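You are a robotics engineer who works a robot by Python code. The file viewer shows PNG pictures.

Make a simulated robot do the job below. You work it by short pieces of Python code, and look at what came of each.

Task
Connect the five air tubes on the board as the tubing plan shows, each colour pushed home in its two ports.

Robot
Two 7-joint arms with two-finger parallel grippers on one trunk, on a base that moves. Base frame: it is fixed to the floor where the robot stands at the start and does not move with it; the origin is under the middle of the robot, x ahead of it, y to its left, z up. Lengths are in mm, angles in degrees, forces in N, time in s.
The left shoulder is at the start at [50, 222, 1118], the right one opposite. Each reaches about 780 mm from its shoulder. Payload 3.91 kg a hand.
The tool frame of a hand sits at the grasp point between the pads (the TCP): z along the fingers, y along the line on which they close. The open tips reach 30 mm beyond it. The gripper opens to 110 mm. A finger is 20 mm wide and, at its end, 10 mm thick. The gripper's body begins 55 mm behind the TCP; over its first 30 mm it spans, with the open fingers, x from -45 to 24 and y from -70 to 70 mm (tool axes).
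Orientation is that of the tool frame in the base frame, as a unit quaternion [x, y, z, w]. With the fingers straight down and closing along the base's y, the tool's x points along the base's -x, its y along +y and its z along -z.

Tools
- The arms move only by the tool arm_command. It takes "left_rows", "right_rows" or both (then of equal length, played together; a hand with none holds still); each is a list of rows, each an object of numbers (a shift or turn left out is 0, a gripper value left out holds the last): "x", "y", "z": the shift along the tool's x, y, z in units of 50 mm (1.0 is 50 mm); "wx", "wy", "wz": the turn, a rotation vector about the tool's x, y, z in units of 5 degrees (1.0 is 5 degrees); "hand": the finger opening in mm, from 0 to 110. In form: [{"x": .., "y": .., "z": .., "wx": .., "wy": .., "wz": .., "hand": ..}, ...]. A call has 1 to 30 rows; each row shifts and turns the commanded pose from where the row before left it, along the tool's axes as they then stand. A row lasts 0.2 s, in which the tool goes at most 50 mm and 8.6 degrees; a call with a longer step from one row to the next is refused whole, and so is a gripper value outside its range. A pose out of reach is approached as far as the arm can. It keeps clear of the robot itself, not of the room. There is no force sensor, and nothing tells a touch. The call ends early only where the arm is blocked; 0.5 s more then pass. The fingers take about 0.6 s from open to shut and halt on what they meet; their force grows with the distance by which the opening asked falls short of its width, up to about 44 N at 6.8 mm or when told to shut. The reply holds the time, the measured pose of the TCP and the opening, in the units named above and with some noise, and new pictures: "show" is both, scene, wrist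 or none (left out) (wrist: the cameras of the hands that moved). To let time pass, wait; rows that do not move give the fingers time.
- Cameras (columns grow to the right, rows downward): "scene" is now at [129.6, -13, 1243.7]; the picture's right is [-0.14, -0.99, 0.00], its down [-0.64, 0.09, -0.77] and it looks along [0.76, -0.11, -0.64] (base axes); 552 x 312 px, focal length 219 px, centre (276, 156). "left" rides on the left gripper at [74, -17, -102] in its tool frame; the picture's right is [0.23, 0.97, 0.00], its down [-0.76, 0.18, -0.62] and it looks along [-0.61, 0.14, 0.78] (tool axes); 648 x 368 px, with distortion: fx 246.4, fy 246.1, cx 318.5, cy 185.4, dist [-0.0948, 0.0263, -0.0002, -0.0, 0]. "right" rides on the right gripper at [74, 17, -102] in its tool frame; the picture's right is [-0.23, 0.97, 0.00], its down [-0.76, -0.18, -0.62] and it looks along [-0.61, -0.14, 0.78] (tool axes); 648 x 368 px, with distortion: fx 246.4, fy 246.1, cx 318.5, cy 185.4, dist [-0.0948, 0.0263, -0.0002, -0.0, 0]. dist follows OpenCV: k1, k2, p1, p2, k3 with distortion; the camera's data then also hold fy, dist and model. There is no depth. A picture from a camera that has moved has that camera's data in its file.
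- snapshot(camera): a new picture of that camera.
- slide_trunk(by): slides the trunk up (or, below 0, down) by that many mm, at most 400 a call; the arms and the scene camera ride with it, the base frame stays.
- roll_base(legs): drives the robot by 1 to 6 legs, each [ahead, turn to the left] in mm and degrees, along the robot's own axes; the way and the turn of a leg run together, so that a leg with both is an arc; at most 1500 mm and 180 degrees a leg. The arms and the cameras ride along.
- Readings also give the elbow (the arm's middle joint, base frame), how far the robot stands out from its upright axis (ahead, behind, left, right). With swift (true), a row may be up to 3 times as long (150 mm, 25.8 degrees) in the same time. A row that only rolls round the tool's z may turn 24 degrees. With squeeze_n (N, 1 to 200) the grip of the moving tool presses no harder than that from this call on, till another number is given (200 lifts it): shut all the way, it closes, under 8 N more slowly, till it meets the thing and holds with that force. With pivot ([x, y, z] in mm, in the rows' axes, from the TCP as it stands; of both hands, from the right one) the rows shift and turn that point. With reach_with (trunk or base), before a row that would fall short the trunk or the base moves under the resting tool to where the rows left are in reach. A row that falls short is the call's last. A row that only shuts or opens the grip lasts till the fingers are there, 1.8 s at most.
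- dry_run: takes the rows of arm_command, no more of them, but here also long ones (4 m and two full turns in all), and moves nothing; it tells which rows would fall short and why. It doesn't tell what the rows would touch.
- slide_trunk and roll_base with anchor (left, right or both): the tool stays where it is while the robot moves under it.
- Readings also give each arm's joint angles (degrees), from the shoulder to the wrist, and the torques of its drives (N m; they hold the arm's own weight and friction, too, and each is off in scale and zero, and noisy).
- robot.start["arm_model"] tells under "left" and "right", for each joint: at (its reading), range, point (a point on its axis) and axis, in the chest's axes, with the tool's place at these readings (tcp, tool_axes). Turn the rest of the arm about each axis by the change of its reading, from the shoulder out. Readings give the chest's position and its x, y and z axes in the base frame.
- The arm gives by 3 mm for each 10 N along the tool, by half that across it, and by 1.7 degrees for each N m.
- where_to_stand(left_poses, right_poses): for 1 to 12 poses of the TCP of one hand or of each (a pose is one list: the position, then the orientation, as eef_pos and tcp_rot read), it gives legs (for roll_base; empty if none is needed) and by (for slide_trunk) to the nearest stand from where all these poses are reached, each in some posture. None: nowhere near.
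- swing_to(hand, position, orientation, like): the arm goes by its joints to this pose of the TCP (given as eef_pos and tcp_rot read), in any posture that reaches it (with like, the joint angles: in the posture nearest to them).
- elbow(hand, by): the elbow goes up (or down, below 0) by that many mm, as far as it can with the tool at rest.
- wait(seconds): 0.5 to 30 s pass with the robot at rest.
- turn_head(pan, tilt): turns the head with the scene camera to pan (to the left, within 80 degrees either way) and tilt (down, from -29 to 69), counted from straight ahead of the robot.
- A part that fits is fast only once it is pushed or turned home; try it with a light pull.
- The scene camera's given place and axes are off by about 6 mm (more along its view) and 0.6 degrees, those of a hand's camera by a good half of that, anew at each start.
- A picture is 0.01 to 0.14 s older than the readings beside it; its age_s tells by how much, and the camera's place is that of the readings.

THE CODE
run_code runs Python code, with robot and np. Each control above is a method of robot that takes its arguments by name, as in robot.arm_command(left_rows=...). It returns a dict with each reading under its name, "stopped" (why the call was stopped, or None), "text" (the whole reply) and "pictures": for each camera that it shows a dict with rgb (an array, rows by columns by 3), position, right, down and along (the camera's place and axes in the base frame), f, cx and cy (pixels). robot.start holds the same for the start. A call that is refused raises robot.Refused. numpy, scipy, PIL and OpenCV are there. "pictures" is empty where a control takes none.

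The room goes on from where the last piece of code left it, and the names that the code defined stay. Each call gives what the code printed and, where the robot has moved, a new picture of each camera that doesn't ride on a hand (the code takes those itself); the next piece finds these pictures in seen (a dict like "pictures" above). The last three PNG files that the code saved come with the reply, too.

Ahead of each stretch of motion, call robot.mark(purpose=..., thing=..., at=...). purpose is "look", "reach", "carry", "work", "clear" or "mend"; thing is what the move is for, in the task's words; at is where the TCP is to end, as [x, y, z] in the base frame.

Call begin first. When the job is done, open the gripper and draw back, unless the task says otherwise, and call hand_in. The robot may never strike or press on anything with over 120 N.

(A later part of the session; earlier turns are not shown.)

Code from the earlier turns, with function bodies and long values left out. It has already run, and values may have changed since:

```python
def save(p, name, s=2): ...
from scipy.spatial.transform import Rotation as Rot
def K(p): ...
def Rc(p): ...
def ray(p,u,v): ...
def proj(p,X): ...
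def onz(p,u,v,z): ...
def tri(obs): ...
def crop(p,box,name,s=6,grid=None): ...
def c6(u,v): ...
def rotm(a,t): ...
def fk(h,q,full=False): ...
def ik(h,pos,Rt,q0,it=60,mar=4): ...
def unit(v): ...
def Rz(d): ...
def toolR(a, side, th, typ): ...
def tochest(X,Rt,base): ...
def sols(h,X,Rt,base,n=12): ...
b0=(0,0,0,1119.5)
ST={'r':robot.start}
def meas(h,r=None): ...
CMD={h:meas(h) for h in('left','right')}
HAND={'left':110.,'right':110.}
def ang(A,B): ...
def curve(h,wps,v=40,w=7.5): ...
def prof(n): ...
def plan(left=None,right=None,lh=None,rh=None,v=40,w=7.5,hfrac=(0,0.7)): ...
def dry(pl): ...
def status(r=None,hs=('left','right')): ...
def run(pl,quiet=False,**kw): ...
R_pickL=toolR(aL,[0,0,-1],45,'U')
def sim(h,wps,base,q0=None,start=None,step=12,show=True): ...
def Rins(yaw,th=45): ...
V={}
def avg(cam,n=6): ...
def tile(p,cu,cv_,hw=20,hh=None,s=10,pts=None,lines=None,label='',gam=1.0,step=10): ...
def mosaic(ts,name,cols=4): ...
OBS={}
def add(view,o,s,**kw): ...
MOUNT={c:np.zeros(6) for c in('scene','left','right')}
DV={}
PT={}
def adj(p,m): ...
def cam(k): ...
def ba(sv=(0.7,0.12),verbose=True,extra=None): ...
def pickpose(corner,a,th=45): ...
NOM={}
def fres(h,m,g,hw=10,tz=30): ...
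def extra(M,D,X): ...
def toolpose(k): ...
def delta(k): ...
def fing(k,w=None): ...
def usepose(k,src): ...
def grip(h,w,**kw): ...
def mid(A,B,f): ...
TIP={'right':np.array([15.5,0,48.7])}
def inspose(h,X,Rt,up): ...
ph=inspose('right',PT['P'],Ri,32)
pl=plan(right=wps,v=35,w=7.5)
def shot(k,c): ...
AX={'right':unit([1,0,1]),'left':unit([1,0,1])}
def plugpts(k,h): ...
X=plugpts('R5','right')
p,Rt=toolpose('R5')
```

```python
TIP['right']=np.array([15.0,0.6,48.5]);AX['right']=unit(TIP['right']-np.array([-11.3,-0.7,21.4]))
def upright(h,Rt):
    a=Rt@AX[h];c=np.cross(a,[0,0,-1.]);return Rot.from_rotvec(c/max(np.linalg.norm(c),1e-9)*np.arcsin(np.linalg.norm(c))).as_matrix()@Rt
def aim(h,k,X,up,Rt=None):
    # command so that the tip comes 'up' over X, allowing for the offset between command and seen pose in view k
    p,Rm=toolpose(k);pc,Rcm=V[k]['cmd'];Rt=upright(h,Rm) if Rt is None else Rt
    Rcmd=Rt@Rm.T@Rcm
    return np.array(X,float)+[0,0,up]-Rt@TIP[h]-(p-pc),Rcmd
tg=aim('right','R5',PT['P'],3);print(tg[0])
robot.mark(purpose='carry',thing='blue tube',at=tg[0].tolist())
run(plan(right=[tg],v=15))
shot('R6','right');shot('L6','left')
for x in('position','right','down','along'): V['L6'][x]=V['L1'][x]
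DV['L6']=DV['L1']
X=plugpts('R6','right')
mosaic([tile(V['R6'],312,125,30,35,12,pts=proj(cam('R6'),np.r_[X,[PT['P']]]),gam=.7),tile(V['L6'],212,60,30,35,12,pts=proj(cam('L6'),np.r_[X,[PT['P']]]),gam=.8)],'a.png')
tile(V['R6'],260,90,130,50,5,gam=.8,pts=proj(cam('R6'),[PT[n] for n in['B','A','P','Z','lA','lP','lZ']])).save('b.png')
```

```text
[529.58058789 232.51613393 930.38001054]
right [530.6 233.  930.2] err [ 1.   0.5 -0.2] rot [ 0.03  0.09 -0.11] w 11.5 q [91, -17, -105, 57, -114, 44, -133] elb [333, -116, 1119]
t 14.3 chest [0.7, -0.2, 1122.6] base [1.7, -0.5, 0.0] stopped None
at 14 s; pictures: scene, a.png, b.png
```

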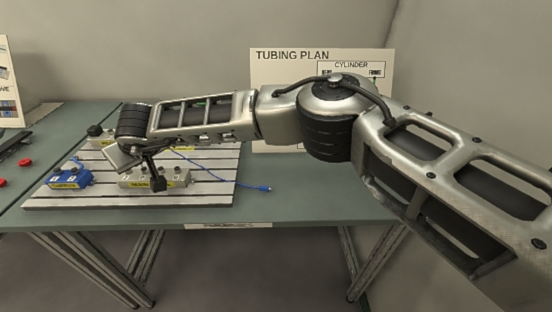

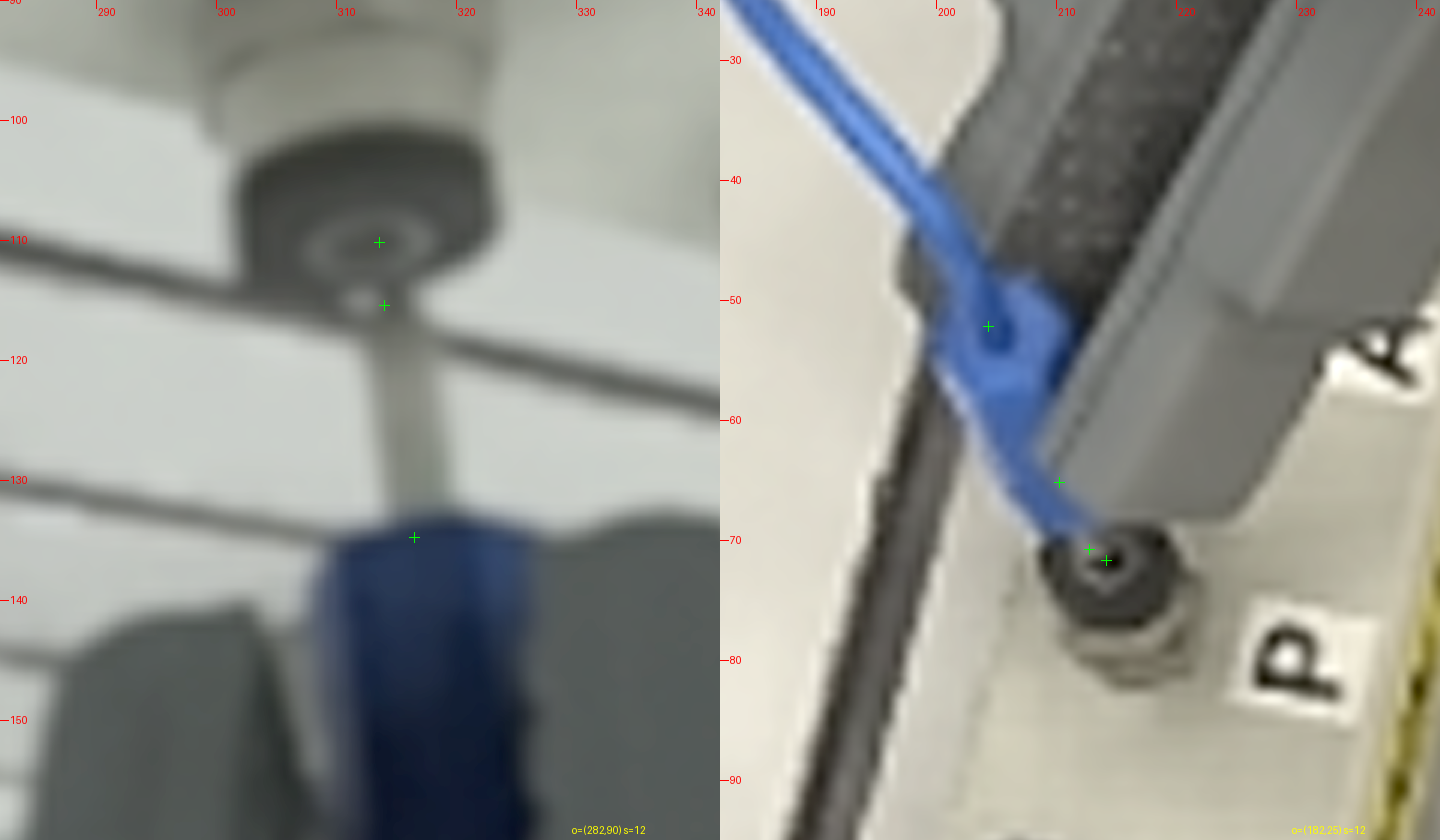

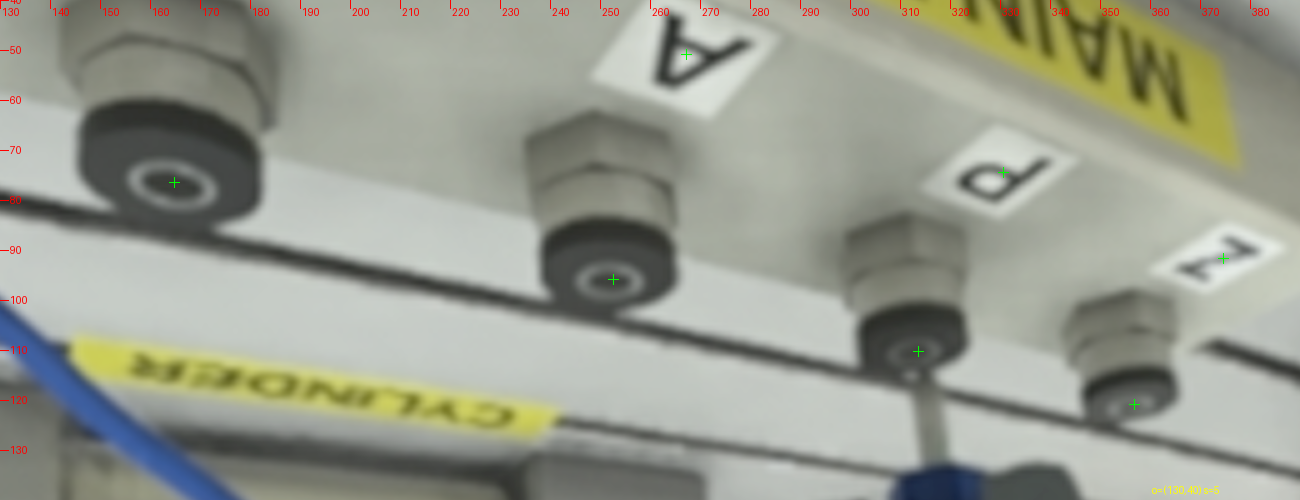

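```python
add('R6',(130,40),5,B=(173,185),A=(609,281),Z=(1131,407),lA=(685,57),lP=(999,172),lZ=(1217,259))
add('R6',(282,90),12,P=(366,245))
OBS[('R6','qbk6')]=OBS[('R5','qbk')];add('L1',(182,25),12,qbk6=(1000-720,333))
ba(extra=extra,verbose=False)
p,Rt=toolpose('R6');print(DV['R6'].round(2),delta('R6'),(Rt.T@(PT['qbk6']-p)).round(1),PT['qbk6']-PT['P'])
def intool(k,u,v,planeN,planeP):
    h=V[k]['cam'];o,d=ray(adj(NOM[h],MOUNT[h]),u,v);n=np.array(planeN,float);return o+d*((np.array(planeP)-o)@n)/(d@n)
NRM=unit([1,0,-1])
for uv in[(314.3,114.0),(317.2,134)]: print(intool('R6',*uv,NRM,TIP['right']))
t=intool('R6',314.3,114,NRM,TIP['right']);print(p+Rt@t-PT['P'])
```

```text
[ 0.28  0.04 -0.31  0.02  0.03  0.  ] (array([ 0.57549622,  0.6043571 , -0.08676989]), array([ 0.03119966,  0.10854054, -0.07391135])) [-11.1  -0.6  21.4] [ 0.22268386  0.87904655 40.75843278]
[15.63850395  0.90806355 49.13850395]
[ 6.51103897  0.61627812 40.01103897]
[0.06120648 0.89820408 2.19922728]
at 14 s; pictures: none, as the robot has not moved
```

```python
TIP['right']=np.array([15.6,0.9,49.1])
p0=CMD['right'][0]+[-.1,-.85,0]
robot.mark(purpose='work',thing='blue tube',at=(p0-[0,0,16]).tolist())
run(plan(right=[(p0-[0,0,1],None),(p0-[0,0,8],None)],v=4))
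def look(k,h,port,name='a.png',gam=.7):
    shot(k,h);X=plugpts(k,h);tile(V[k],315,138,40,48,10,pts=proj(cam(k),np.r_[X,[PT[port]]]),gam=gam,label=k).save(name)
    p,Rt=toolpose(k);print('tip - port',(X[0]-PT[port]).round(1),'torques',ST['r'][h+'_joint torques'])
look('R7','right','P')
```

```text
right [531.  231.  923.2] err [ 1.5 -0.7  0.8] rot [ 0.05 -0.13 -0.27] w 11.5 q [91, -17, -105, 57, -114, 44, -132] elb [329, -119, 1119]
t 15.2 chest [0.5, -0.3, 1122.6] base [1.7, -0.5, 0.0] stopped None
tip - port [ 1.2 -1.3 -4.8] torques [11.48, 2.11, 3.59, -0.44, -0.32, -0.41, 0.02]
at 16 s; pictures: scene, a.png
```

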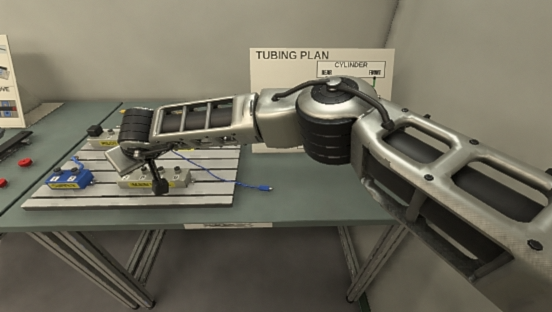

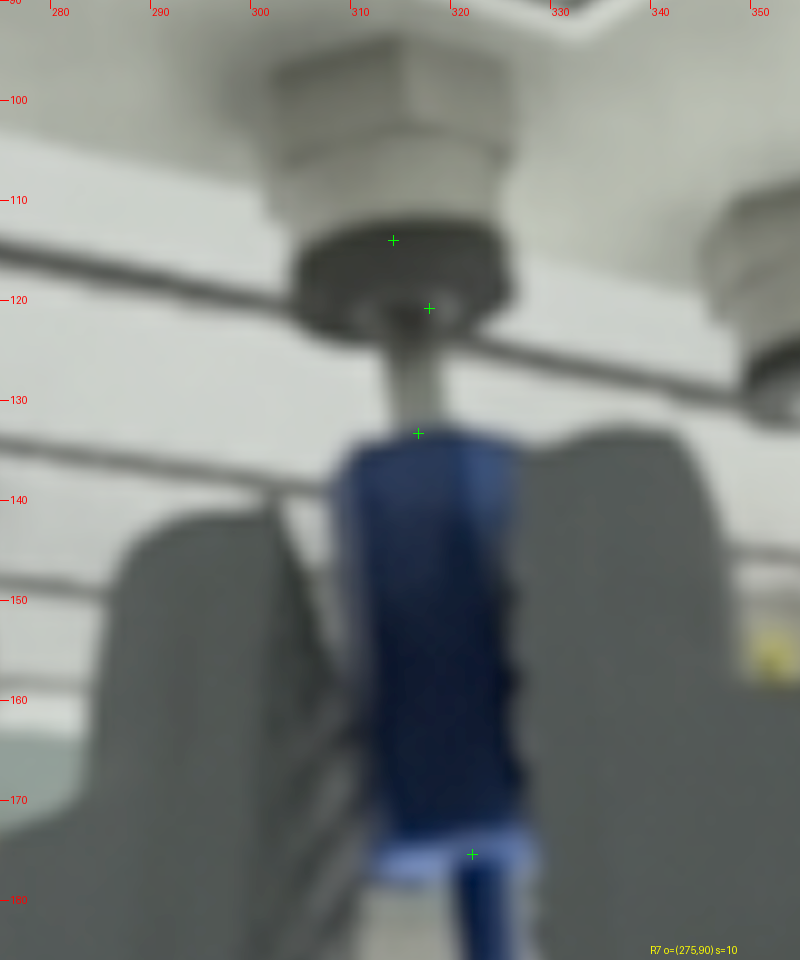

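```python
run(plan(right=[(CMD['right'][0]-[0,0,10],None)],v=4))
look('R8','right','P')
```

```text
right [531.8 231.3 919.4] err [ 2.3 -0.4  7. ] rot [ 0.45 -0.4  -0.02] w 11.5 q [90, -17, -106, 57, -116, 43, -131] elb [328, -120, 1116]
t 16.8 chest [-0.8, 0.2, 1121.1] base [1.7, -0.5, 0.0] stopped None
tip - port [ 2.1 -0.6 -8.4] torques [7.86, 2.06, 1.04, 0.29, 0.08, 0.1, 0.03]
at 17 s; pictures: scene, a.png
```

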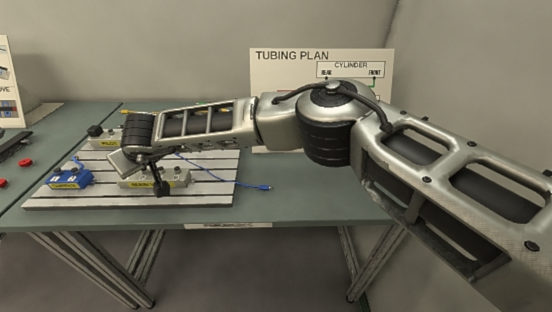

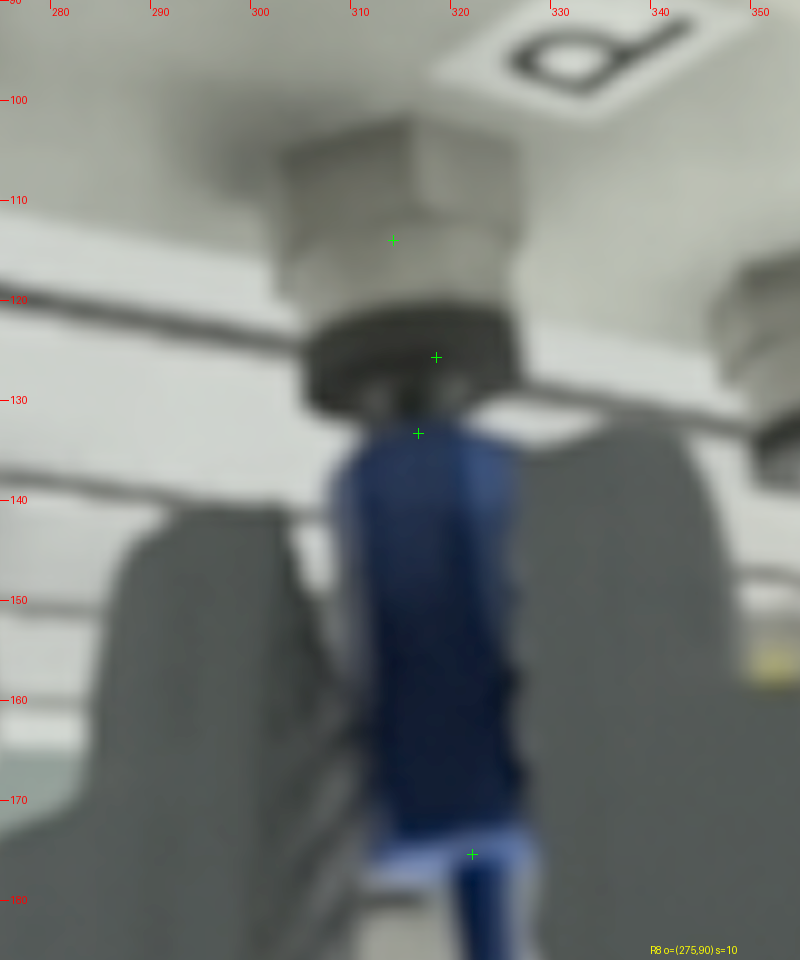

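```python
r=ST['r'];print(r['text'])
def force(h,t1,t0,q):
    p,Rr,pts,axs=fk(h,q,True);p=p+Rr@[0,0,30];J=np.cross(axs,p-pts)/1000
    F,*_=np.linalg.lstsq(J[:6],-(np.array(t1)-t0)[:6],rcond=None);return F.round(1),(J@F+(np.array(t1)-t0)).round(2)
print(force('right',r['right_joint torques'],[11.48, 2.11, 3.59, -0.44, -0.32, -0.41, 0.02],r['right_joint angles']))
shot('L8','left');shot('S8','scene')
mosaic([tile(V['R8'],316,128,18,18,20,gam=.5),tile(V['L8'],212,66,18,18,20,gam=.7)],'a.png')
```

```text
t: 16.8
left_eef_pos: [438.4, 399.2, 1072.1]
left_tcp_rot: [-0.611, 0.693, -0.253, -0.287]
left_gripper_width: 45.1
left_joint angles: [102.6, 68.2, -91.5, 63.8, 135.7, -106.0, 89.9]
left_joint torques: [8.89, -3.31, 7.39, 0.11, 0.87, 0.06, -0.03]
left_elbow: [176.4, 487.8, 1146.2]
right_eef_pos: [531.8, 231.3, 919.4]
right_tcp_rot: [-0.338, 0.862, 0.12, 0.359]
right_gripper_width: 11.5
right_joint angles: [90.1, -16.9, -105.9, 57.4, -115.7, 42.9, -130.9]
right_joint torques: [7.86, 2.06, 1.04, 0.29, 0.08, 0.1, 0.03]
right_elbow: [328.1, -119.5, 1116.0]
right joints allow a turn about the tool's z of: [240.0, -40.0]
trunk travel left (down, up): [-360.0, 122.0]
robot x, y, heading: [1.7, -0.5, 0.0]
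stands out: [562.0, 293.0, 584.0, 293.0]
chest position: [-0.8, 0.2, 1121.1]
chest axes: [[1.0, -0.0001, 0.0011], [0.0001, 1.0, 0.0006], [-0.0011, -0.0006, 1.0]]
head pan, tilt: [-8.3, 40.0]
(array([-0.5, -0.5,  7.8]), array([ 0.14, -0.01, -0.28,  0.15, -0.19, -0.14,  0.01]))
at 20 s; pictures: a.png
```

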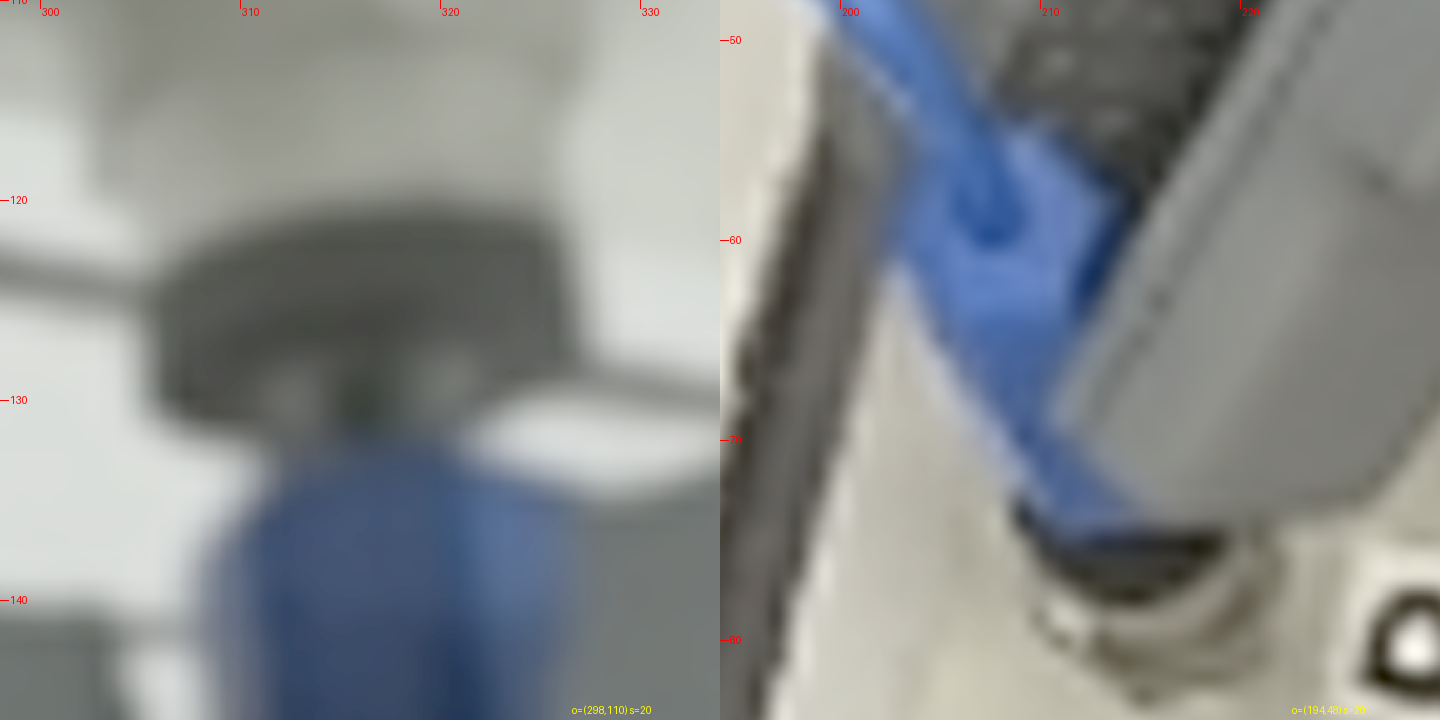

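```python
T0=[11.48, 2.11, 3.59, -0.44, -0.32, -0.41, 0.02]
run(plan(right=[(CMD['right'][0]+[-0.7,0,-8],None)],v=4))
print(force('right',ST['r']['right_joint torques'],T0,ST['r']['right_joint angles']))
look('R9','right','P',gam=.55)
```

```text
right [529.  231.3 914.4] err [ 0.2 -0.4 10. ] rot [ 0.7  -0.81 -0.23] w 11.5 q [90, -17, -106, 58, -117, 42, -130] elb [328, -116, 1113]
t 20.8 chest [-1.2, 0.0, 1121.1] base [1.7, -0.5, 0.0] stopped None
(array([ 1.4,  0.2, 12.8]), array([ 0.36, -0.22, -0.63,  0.09, -0.18, -0.04, -0.02]))
tip - port [ -0.3  -0.4 -13.2] torques [5.14, 1.39, -0.87, 1.27, 0.73, 0.72, 0.0]
at 21 s; pictures: scene, a.png
```

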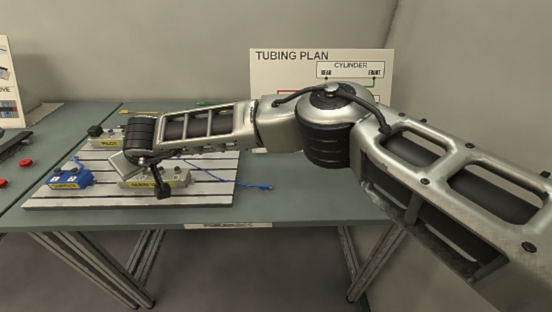

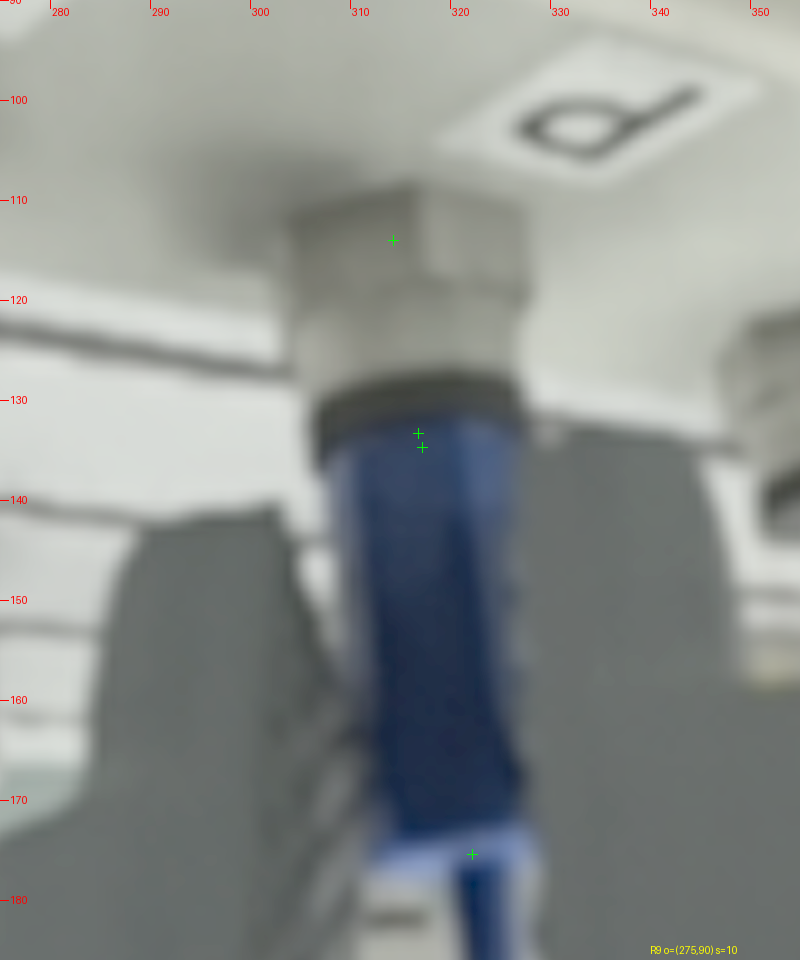

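```python
run(plan(right=[(CMD['right'][0]+[0,0,-5],None)],v=5))
print(force('right',ST['r']['right_joint torques'],T0,ST['r']['right_joint angles']))
shot('R10','right')
run(plan(right=[(CMD['right'][0]+[0,0,20],None)],v=7))
print(force('right',ST['r']['right_joint torques'],T0,ST['r']['right_joint angles']))
shot('R11','right')
mosaic([tile(V[k],316,138,22,45,10,gam=.55,label=k) for k in('R9','R10','R11')],'a.png')
```

```text
right [528.9 231.2 914.1] err [ 0.1 -0.5 14.7] rot [ 1.18 -1.17 -0.08] w 11.6 q [89, -17, -107, 58, -118, 42, -129] elb [327, -120, 1114]
t 21.6 chest [-1.9, -0.7, 1120.9] base [1.7, -0.5, 0.0] stopped None
(array([-2.9, -3.8, 22.5]), array([ 0.16, -0.23, -0.26, -0.05, -0.19,  0.24, -0.14]))
right [530.  232.  915.1] err [ 1.2  0.3 -4.3] rot [-0.2   0.28 -0.06] w 11.5 q [90, -17, -106, 57, -115, 43, -132] elb [329, -117, 1118]
t 22.6 chest [-0.0, 0.2, 1120.6] base [1.8, -0.4, 0.0] stopped None
(array([ 2.7,  1.1, -9.3]), array([ 0.18, -0.41, -0.19, -0.37,  0.23,  0.48, -0.09]))
at 23 s; pictures: scene, a.png
```

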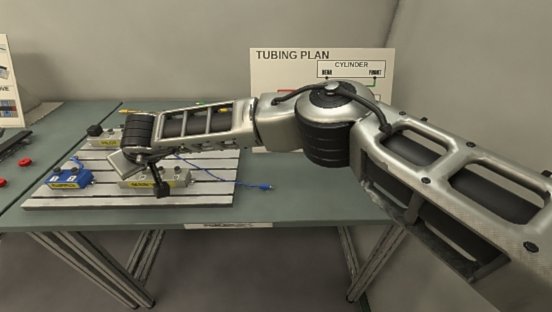

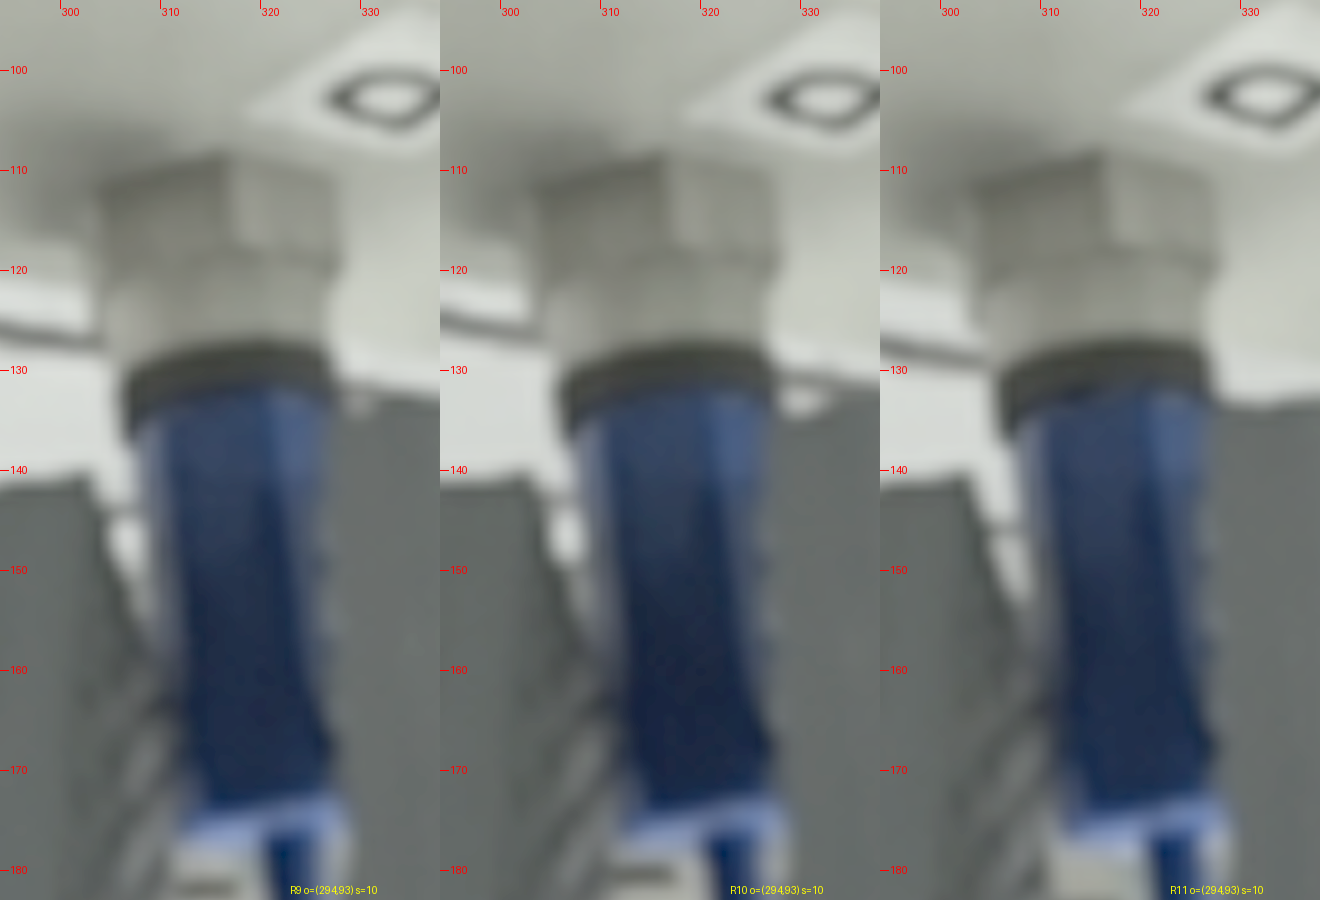

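```python
HD=-6.6
def uv(X): X=np.array(X,float);return (Rz(-HD)@X)
def xy(u,v,z): return Rz(HD)@np.array([u,v,z],float)
S=cam('S1');s3=lambda a,b:(a/3-.5,b/3-.5);s2=lambda a,b:(a/2-.5,b/2-.5)
print('ports',{n:uv(PT[n]).round().tolist() for n in['B','A','P','Z','S2','S1','FRONT','REAR','pA','pP','FR','FL','BR']})
for n,px,z in[('skirt',(1085,880),0),('skirt',(1100,930),0),('leg R',(1050,900),0),('leg L',(455,915),0),('corner',(1354,650),820),('edge',(900,662),820),('edge',(300,675),820),('back',(600,302),820),('plan BL',(756,459),820),('plan BR',(1160,455),820),('wallcorner',(1155,143),1000),('greenL',(603,311),826),('yelL',(372,334),826),('yelR',(667,331),826),('blkL',(372,378),826),('blkR',(701,362),826),('blue2',(792,567),826)]:
    X=onz(S,*s3(*px),z);print(n,X.round(),uv(X).round())
for px in[(445,0),(470,90),(492,150)]: print('skirt R0',uv(onz(cam('R0'),*s2(*px),0)).round())
for px in[(630,80),(720,105),(900,165)]: print('skirt L1',uv(onz(cam('L1'),*s2(*px),0)).round())
print('knee R',tri([(cam('L1'),*s2(757,138)),(cam('R2'),*s2(443,333)),(cam('R1'),*s2(470,360))]))
save(V['R1'],'a.png',2)
```

```text
ports {'B': [515.0, 229.0, 882.0], 'A': [515.0, 268.0, 882.0], 'P': [515.0, 308.0, 882.0], 'Z': [516.0, 348.0, 882.0], 'S2': [516.0, 475.0, 881.0], 'S1': [517.0, 516.0, 881.0], 'FRONT': [685.0, 205.0, 881.0], 'REAR': [685.0, 340.0, 881.0], 'pA': [685.0, 440.0, 881.0], 'pP': [685.0, 480.0, 882.0], 'FR': [441.0, 91.0, 836.0], 'FL': [441.0, 570.0, 836.0], 'BR': [763.0, 91.0, 836.0]}
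skirt [ 450. -517.    0.] [ 506. -462.    0.]
skirt [ 378. -509.    0.] [ 434. -462.    0.]
leg R [ 430. -446.    0.] [ 478. -393.    0.]
leg L [545. 526.   0.] [481. 585.   0.]
corner [ 353. -465.  820.] [ 405. -422.  820.]
edge [ 391. -112.  820.] [401. -66. 820.]
edge [440. 329. 820.] [399. 377. 820.]
back [1034.  184.  820.] [1006.  301.  820.]
plan BL [648. -18. 820.] [646.  56. 820.]
plan BR [ 600. -441.  820.] [ 646. -369.  820.]
wallcorner [1084. -640. 1000.] [1151. -511. 1000.]
greenL [993. 173. 826.] [966. 286. 826.]
yelL [962. 463. 826.] [903. 570. 826.]
yelR [924.  83. 826.] [908. 189. 826.]
blkL [850. 423. 826.] [796. 518. 826.]
blkR [839.  38. 826.] [829. 134. 826.]
blue2 [491. -40. 826.] [492.  17. 826.]
skirt R0 [ 204. -476.    0.]
skirt R0 [ 371. -474.    0.]
skirt R0 [ 501. -461.    0.]
skirt L1 [ 367. -457.    0.]
skirt L1 [ 111. -453.    0.]
skirt L1 [-460. -428.    0.]
knee R (array([261.7,  91.4, 692.3]), [array([-6.2,  1.6]), array([-14.4,   0.4]), array([3.5, 1.6])])
at 23 s; pictures: a.png
```

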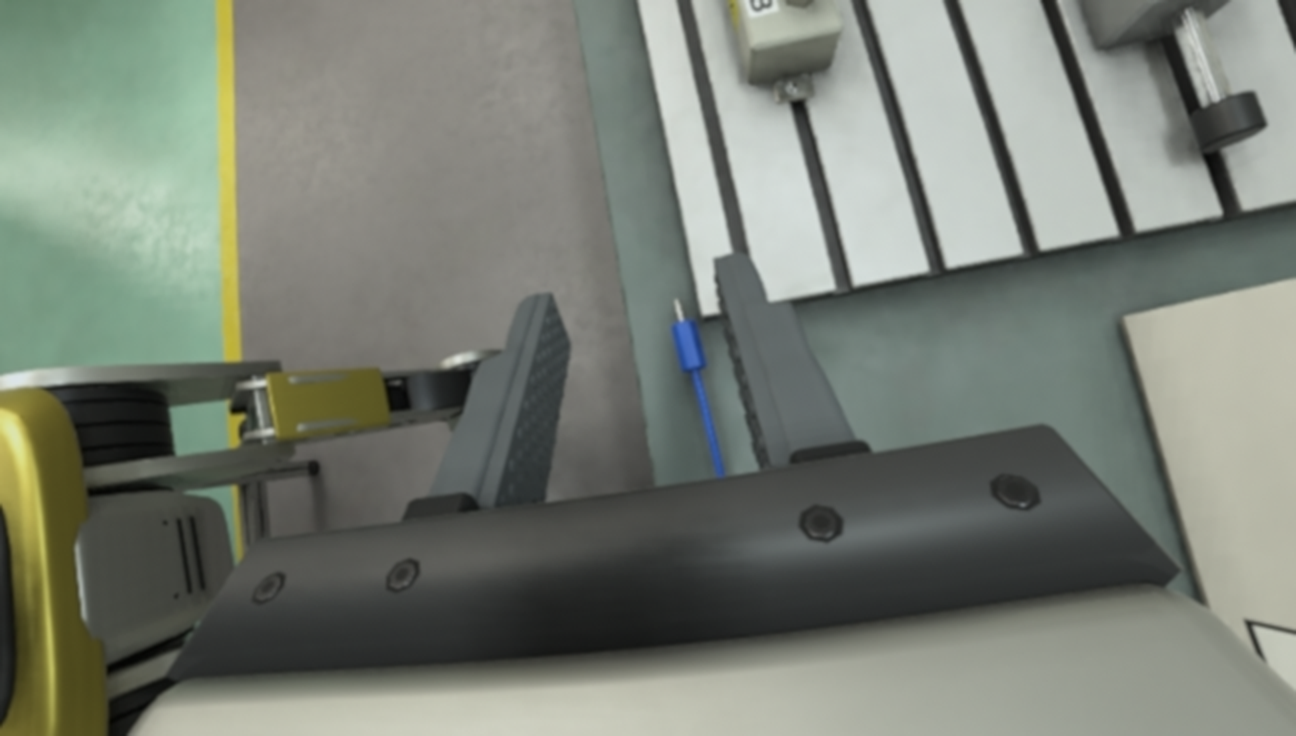

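```python
print('knee L',tri([(cam('L1'),*s2(757,271)),(cam('R2'),*s2(443,333)),(cam('R1'),*s2(470,360))]))
p0,R0_=CMD['right']
for nm,X,Rt in[('a',[360,-150,1040],R_pickL),('b',[380,-100,1060],R_pickL),('c',[380,-130,1030],Rins(42)),('d',[330,-140,1050],toolR([.12,1,0],[0,0,-1],80,'U')),('e',[360,-120,1040],mid(R0_,R_pickL,.5)),('f',[310,-143,1060],meas('right',robot.start)[1])]:
    print(nm);sim('right',[(p0-R0_[:,2]*60+[0,0,10],R0_),(X,Rt)],b0)
mosaic([tile(V['S8'],264,188,25,18,14,gam=.8)],'a.png')
```

```text
knee L (array([146.2, 163.4, 454. ]), [array([-0.5,  0.2]), array([-1.8,  0.7]), array([ 1.1, -0.4])])
a
right [497. 205. 973.] [99, -9, -102, 76, -115, 50, -123] worst 0.1 elb [ 338. -158. 1160.]
right [ 360. -150. 1040.] [89, 72, -77, 125, -60, 61, -34] worst 0.0 elb [ 160. -500. 1122.]
b
right [497. 205. 973.] [99, -9, -102, 76, -115, 50, -123] worst 0.1 elb [ 338. -158. 1160.]
right [ 380. -100. 1060.] [91, 60, -75, 121, -65, 61, -24] worst 0.0 elb [ 215. -471. 1126.]
c
right [497. 205. 973.] [99, -9, -102, 76, -115, 50, -123] worst 0.1 elb [ 338. -158. 1160.]
right [ 380. -130. 1030.] [117, 66, -107, 140, -104, 50, -140] worst 2.0 elb [ 175. -487. 1176.]
d
right [497. 205. 973.] [99, -9, -102, 76, -115, 50, -123] worst 0.1 elb [ 338. -158. 1160.]
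right [ 330. -140. 1050.] [104, 51, -80, 125, -69, 92, -6] worst 0.0 elb [ 245. -442. 1171.]
e
right [497. 205. 973.] [99, -9, -102, 76, -115, 50, -123] worst 0.1 elb [ 338. -158. 1160.]
right [ 360. -120. 1040.] [104, 60, -86, 131, -79, 67, -80] worst 0.0 elb [ 209. -471. 1160.]
f
right [497. 205. 973.] [99, -9, -102, 76, -115, 50, -123] worst 0.1 elb [ 338. -158. 1160.]
right [ 310. -143. 1060.] [118, 46, -91, 126, -63, 94, -99] worst 0.0 elb [ 246. -423. 1222.]
at 23 s; pictures: a.png
```

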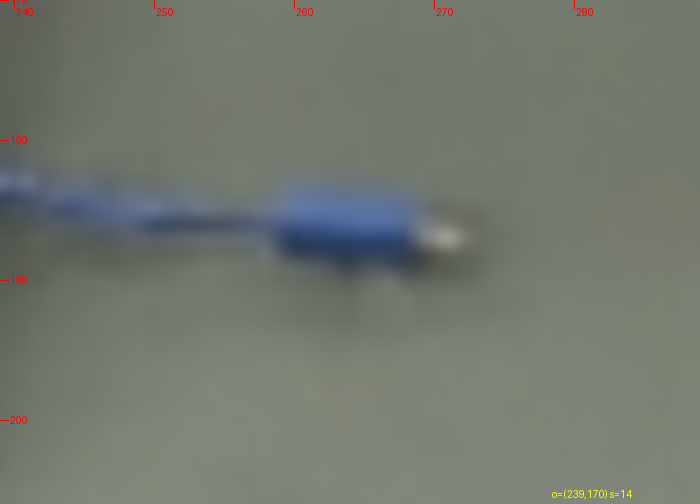

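```python
S=cam('S8');bk,fr,tp=[onz(S,*x,826) for x in[(258.6,185.6),(268.8,186.3),(272.3,186.9)]];print(bk,fr,tp)
a2=unit(tp-bk);c2=(bk+fr)/2
pgL,RgL=pickpose([*(c2-a2*3)[:2],821.3],a2);print(a2,pgL)
p0,R0_=CMD['right'];Rrest=toolR([.12,1,0],[0,0,-1],80,'U');Rrest=mid(R0_,meas('right',robot.start)[1],.8)
wR=[(p0-R0_[:,2]*60+[0,0,10],R0_),([390,-100,1075],Rrest)]
sim('right',wR,b0)
sim('left',[([470,130,1020],mid(CMD['left'][1],RgL,.7)),(pgL+[0,0,32],RgL),(pgL,RgL)],b0)
```

```text
[503.05879866 -28.4929721  826.        ] [497.09513268 -54.51700278 826.        ] [493.82725668 -63.25402098 826.        ]
[-0.25667426 -0.96649797  0.        ] [504.47691068 -24.93714819 849.58427125]
right [497. 205. 973.] [99, -9, -102, 76, -115, 50, -123] worst 0.1 elb [ 338. -158. 1160.]
right [ 390. -100. 1075.] [117, 37, -92, 112, -72, 89, -113] worst 0.0 elb [ 274. -384. 1231.]
left [ 470.  130. 1020.] [97, 48, -93, 87, 136, -73, 111] worst 0.0 elb [ 264.  429. 1143.]
left [504. -25. 882.] [82, 19, -97, 66, 131, -59, 106] worst 0.0 elb [ 335.  300. 1077.]
left [504. -25. 850.] [78, 18, -97, 63, 131, -57, 102] worst 0.0 elb [ 333.  293. 1059.]
at 23 s; pictures: none, as the robot has not moved
```

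```python
robot.mark(purpose='clear',thing='blue tube',at=[390,-100,1075])
def release(h,dz=-4.5,w=24):
    p0,R0_=CMD[h];d=R0_.T@[0,0,dz]/50
    rows=[dict(x=float(d[0]),y=float(d[1]),z=float(d[2])),dict(hand=float(w))]
    ST['r']=robot.arm_command(**{h+'_rows':rows});CMD[h]=(p0+[0,0,dz],R0_);HAND[h]=w
release('right')
p0,R0_=CMD['right']
run(plan(right=[(p0-R0_[:,2]*60+[0,0,10],R0_),([440,50,1030],mid(R0_,Rrest,.55)),([390,-100,1075],Rrest)],v=42))
robot.mark(purpose='reach',thing='blue tube',at=(pgL+[0,0,30]).tolist())
pl=plan(left=[([470,130,1010],mid(CMD['left'][1],RgL,.7)),(pgL+[0,0,30],RgL)],lh=28,v=42);dry(pl);run(pl)
shot('L12','left');shot('S12','scene');save(V['L12'],'a.png');save(V['S12'],'c.png',3)
tile(V['L12'],318,160,60,50,10,lines=fing('L12'),gam=.8).save('b.png')
```

```text
right [ 390.7  -98.3 1075. ] err [0.7 1.7 0. ] rot [-0.05 -0.33 -0.  ] w 23.7 q [116, 37, -92, 112, -73, 90, -112] elb [276, -384, 1229]
t 26.4 chest [-0.3, 0.0, 1118.4] base [1.7, -0.5, 0.0] stopped None
14 rows: every row is in reach
left [505.6 -25.1 879.2] err [ 1.1 -0.2 -0.4] rot [0.   0.11 0.06] w 28.3 q [82, 19, -97, 65, 131, -59, 105] elb [337, 297, 1074]
t 29.7 chest [-0.2, -0.1, 1118.4] base [1.7, -0.5, 0.0] stopped None
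at 30 s; pictures: scene, a.png, c.png, b.png
```

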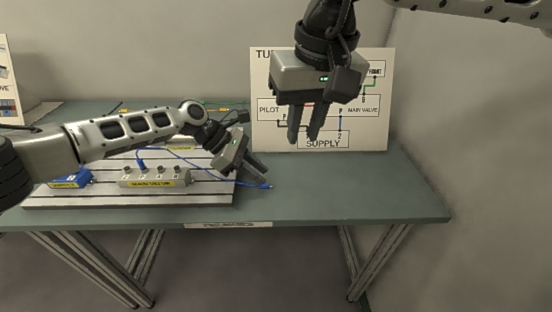

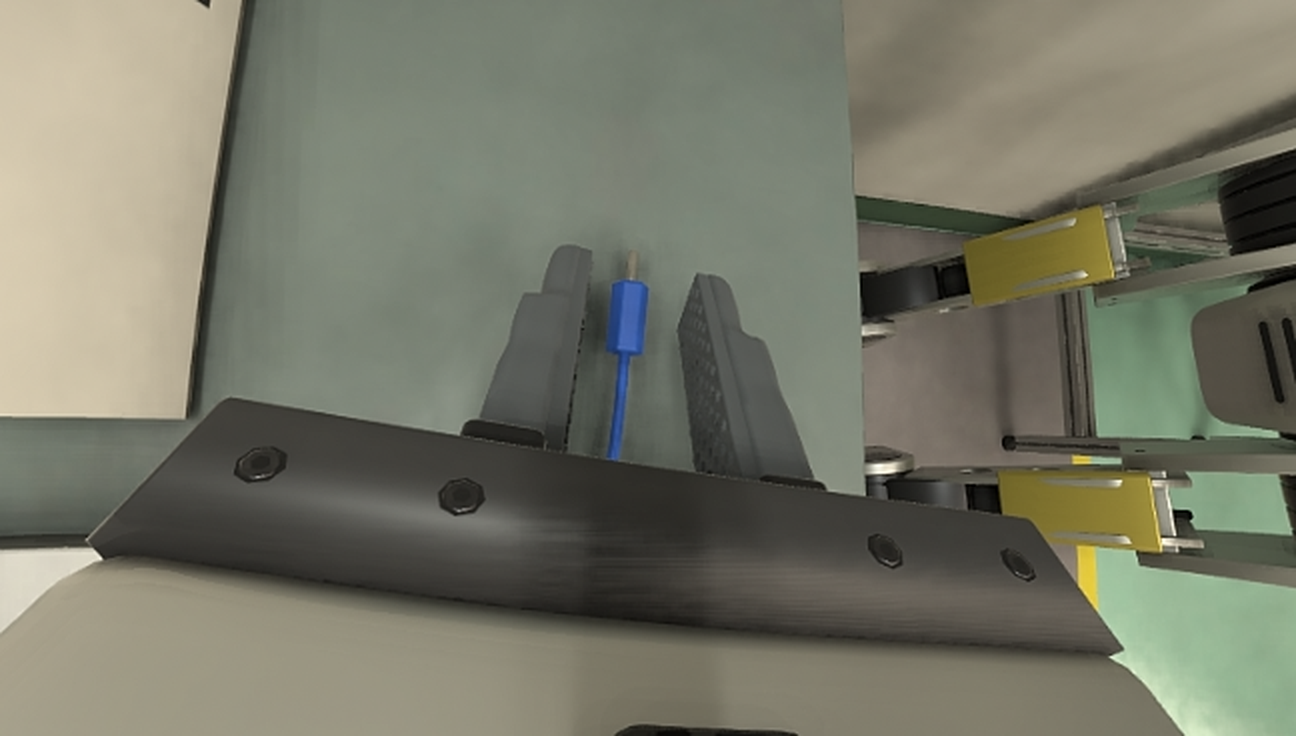

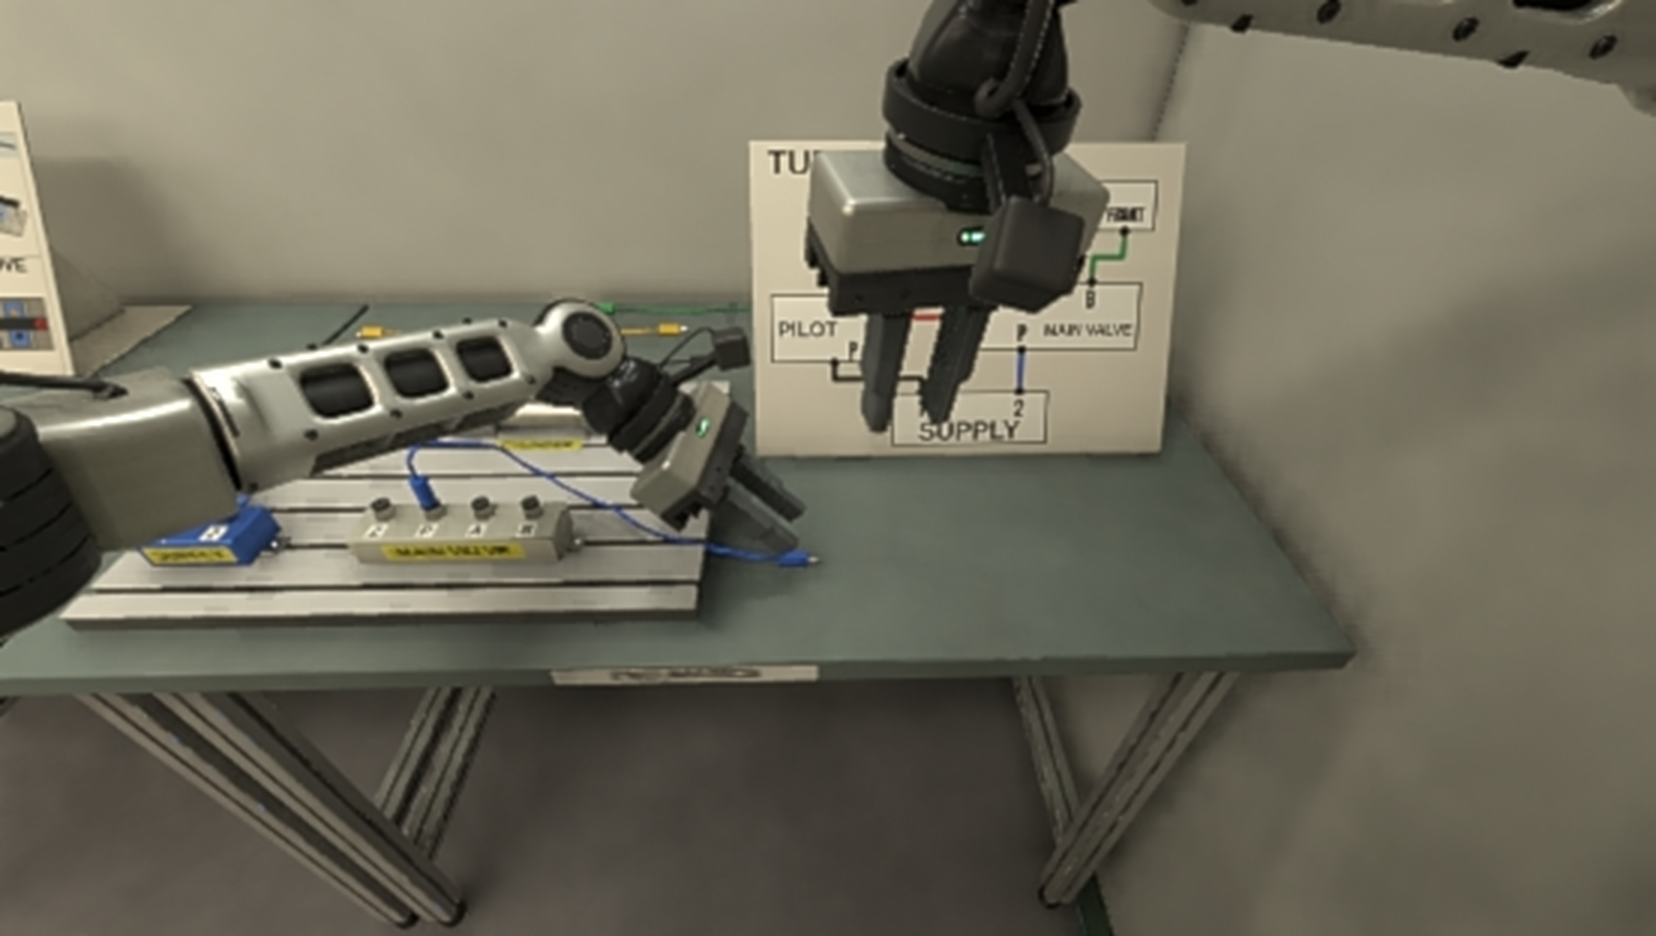

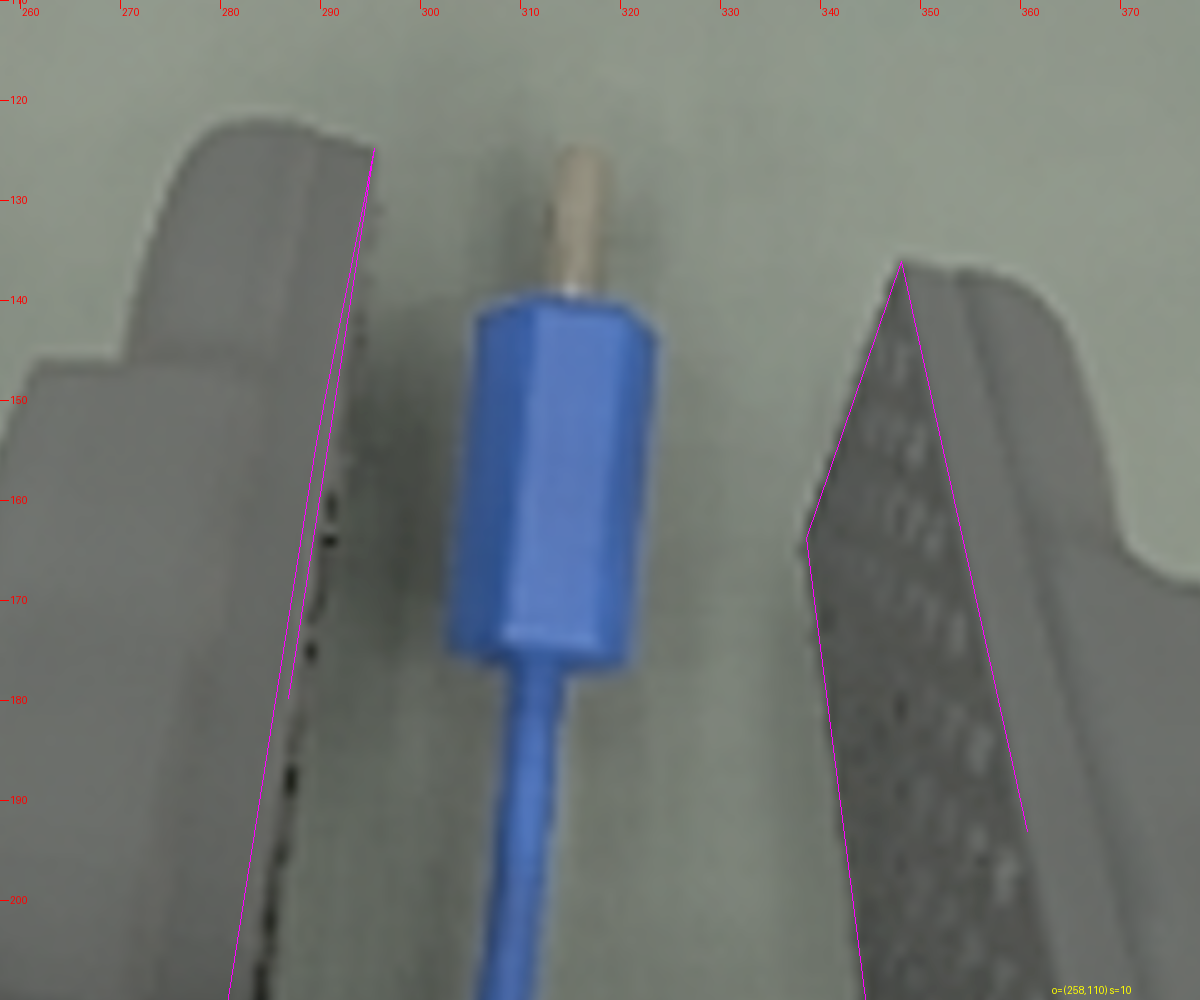

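```python
ZT=820.3
def plugon(k,o,s,tip,fr,bk,z=None):
    z=z or ZT+5.6;c=cam(k);t,f,b=[onz(c,o[0]+x[0]/s,o[1]+x[1]/s,z) for x in(tip,fr,bk)]
    a=unit(t-b);print('tip',t.round(1),'back',b.round(1),'sleeve',np.linalg.norm(f-b).round(1),'stem',np.linalg.norm(t-f).round(1),'dir',np.degrees(np.arctan2(a[1],a[0])).round(1));return t,f,b,a
t,f,b,a=plugon('L12',(258,110),10,(586,145),(567,329),(538,660))
print('width',np.linalg.norm(onz(cam('L12'),258+44.5,110+65.2,826)-onz(cam('L12'),258+63.2,110+66.7,826)))
pg,Rg=pickpose([*(b+a*9)[:2],ZT+0.3],a);pg=pg-delta('L12')[0]*.7;print(pg,delta('L12'))
run(plan(left=[(pg+[0,0,8],Rg),(pg,Rg)],v=14))
shot('L13','left')
grip('left',0)
shot('L14','left')
mosaic([tile(V[k],318,150,35,45,10,lines=fing(k),pts=proj(cam(k),[t,f,b]),gam=.8) for k in('L13','L14')],'b.png')
```

```text
tip [493.4 -69.2 825.9] back [500.5 -31.9 825.9] sleeve 24.1 stem 13.9 dir -100.7
width 13.308333646611795
[500.66030209 -26.74449725 849.15326112] (array([ 1.12308932, -0.16285181, -0.38427125]), array([0.00037786, 0.10652626, 0.05803305]))
left [502.4 -26.  849.4] err [1.7 0.7 0.2] rot [0.11 0.16 0.1 ] w 28.3 q [80, 20, -100, 67, 131, -52, 107] elb [333, 306, 1064]
t 31.0 chest [-0.1, 0.2, 1117.2] base [1.7, -0.5, 0.0] stopped None
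left [501.7 -26.  849.7] err [1.  0.7 0.5] rot [0.11 0.16 0.1 ] w 11.7 q [80, 20, -100, 68, 131, -52, 107] elb [333, 306, 1064]
t 31.5 chest [-0.1, 0.2, 1117.2] base [1.7, -0.5, 0.0] stopped None
at 32 s; pictures: scene, b.png
```

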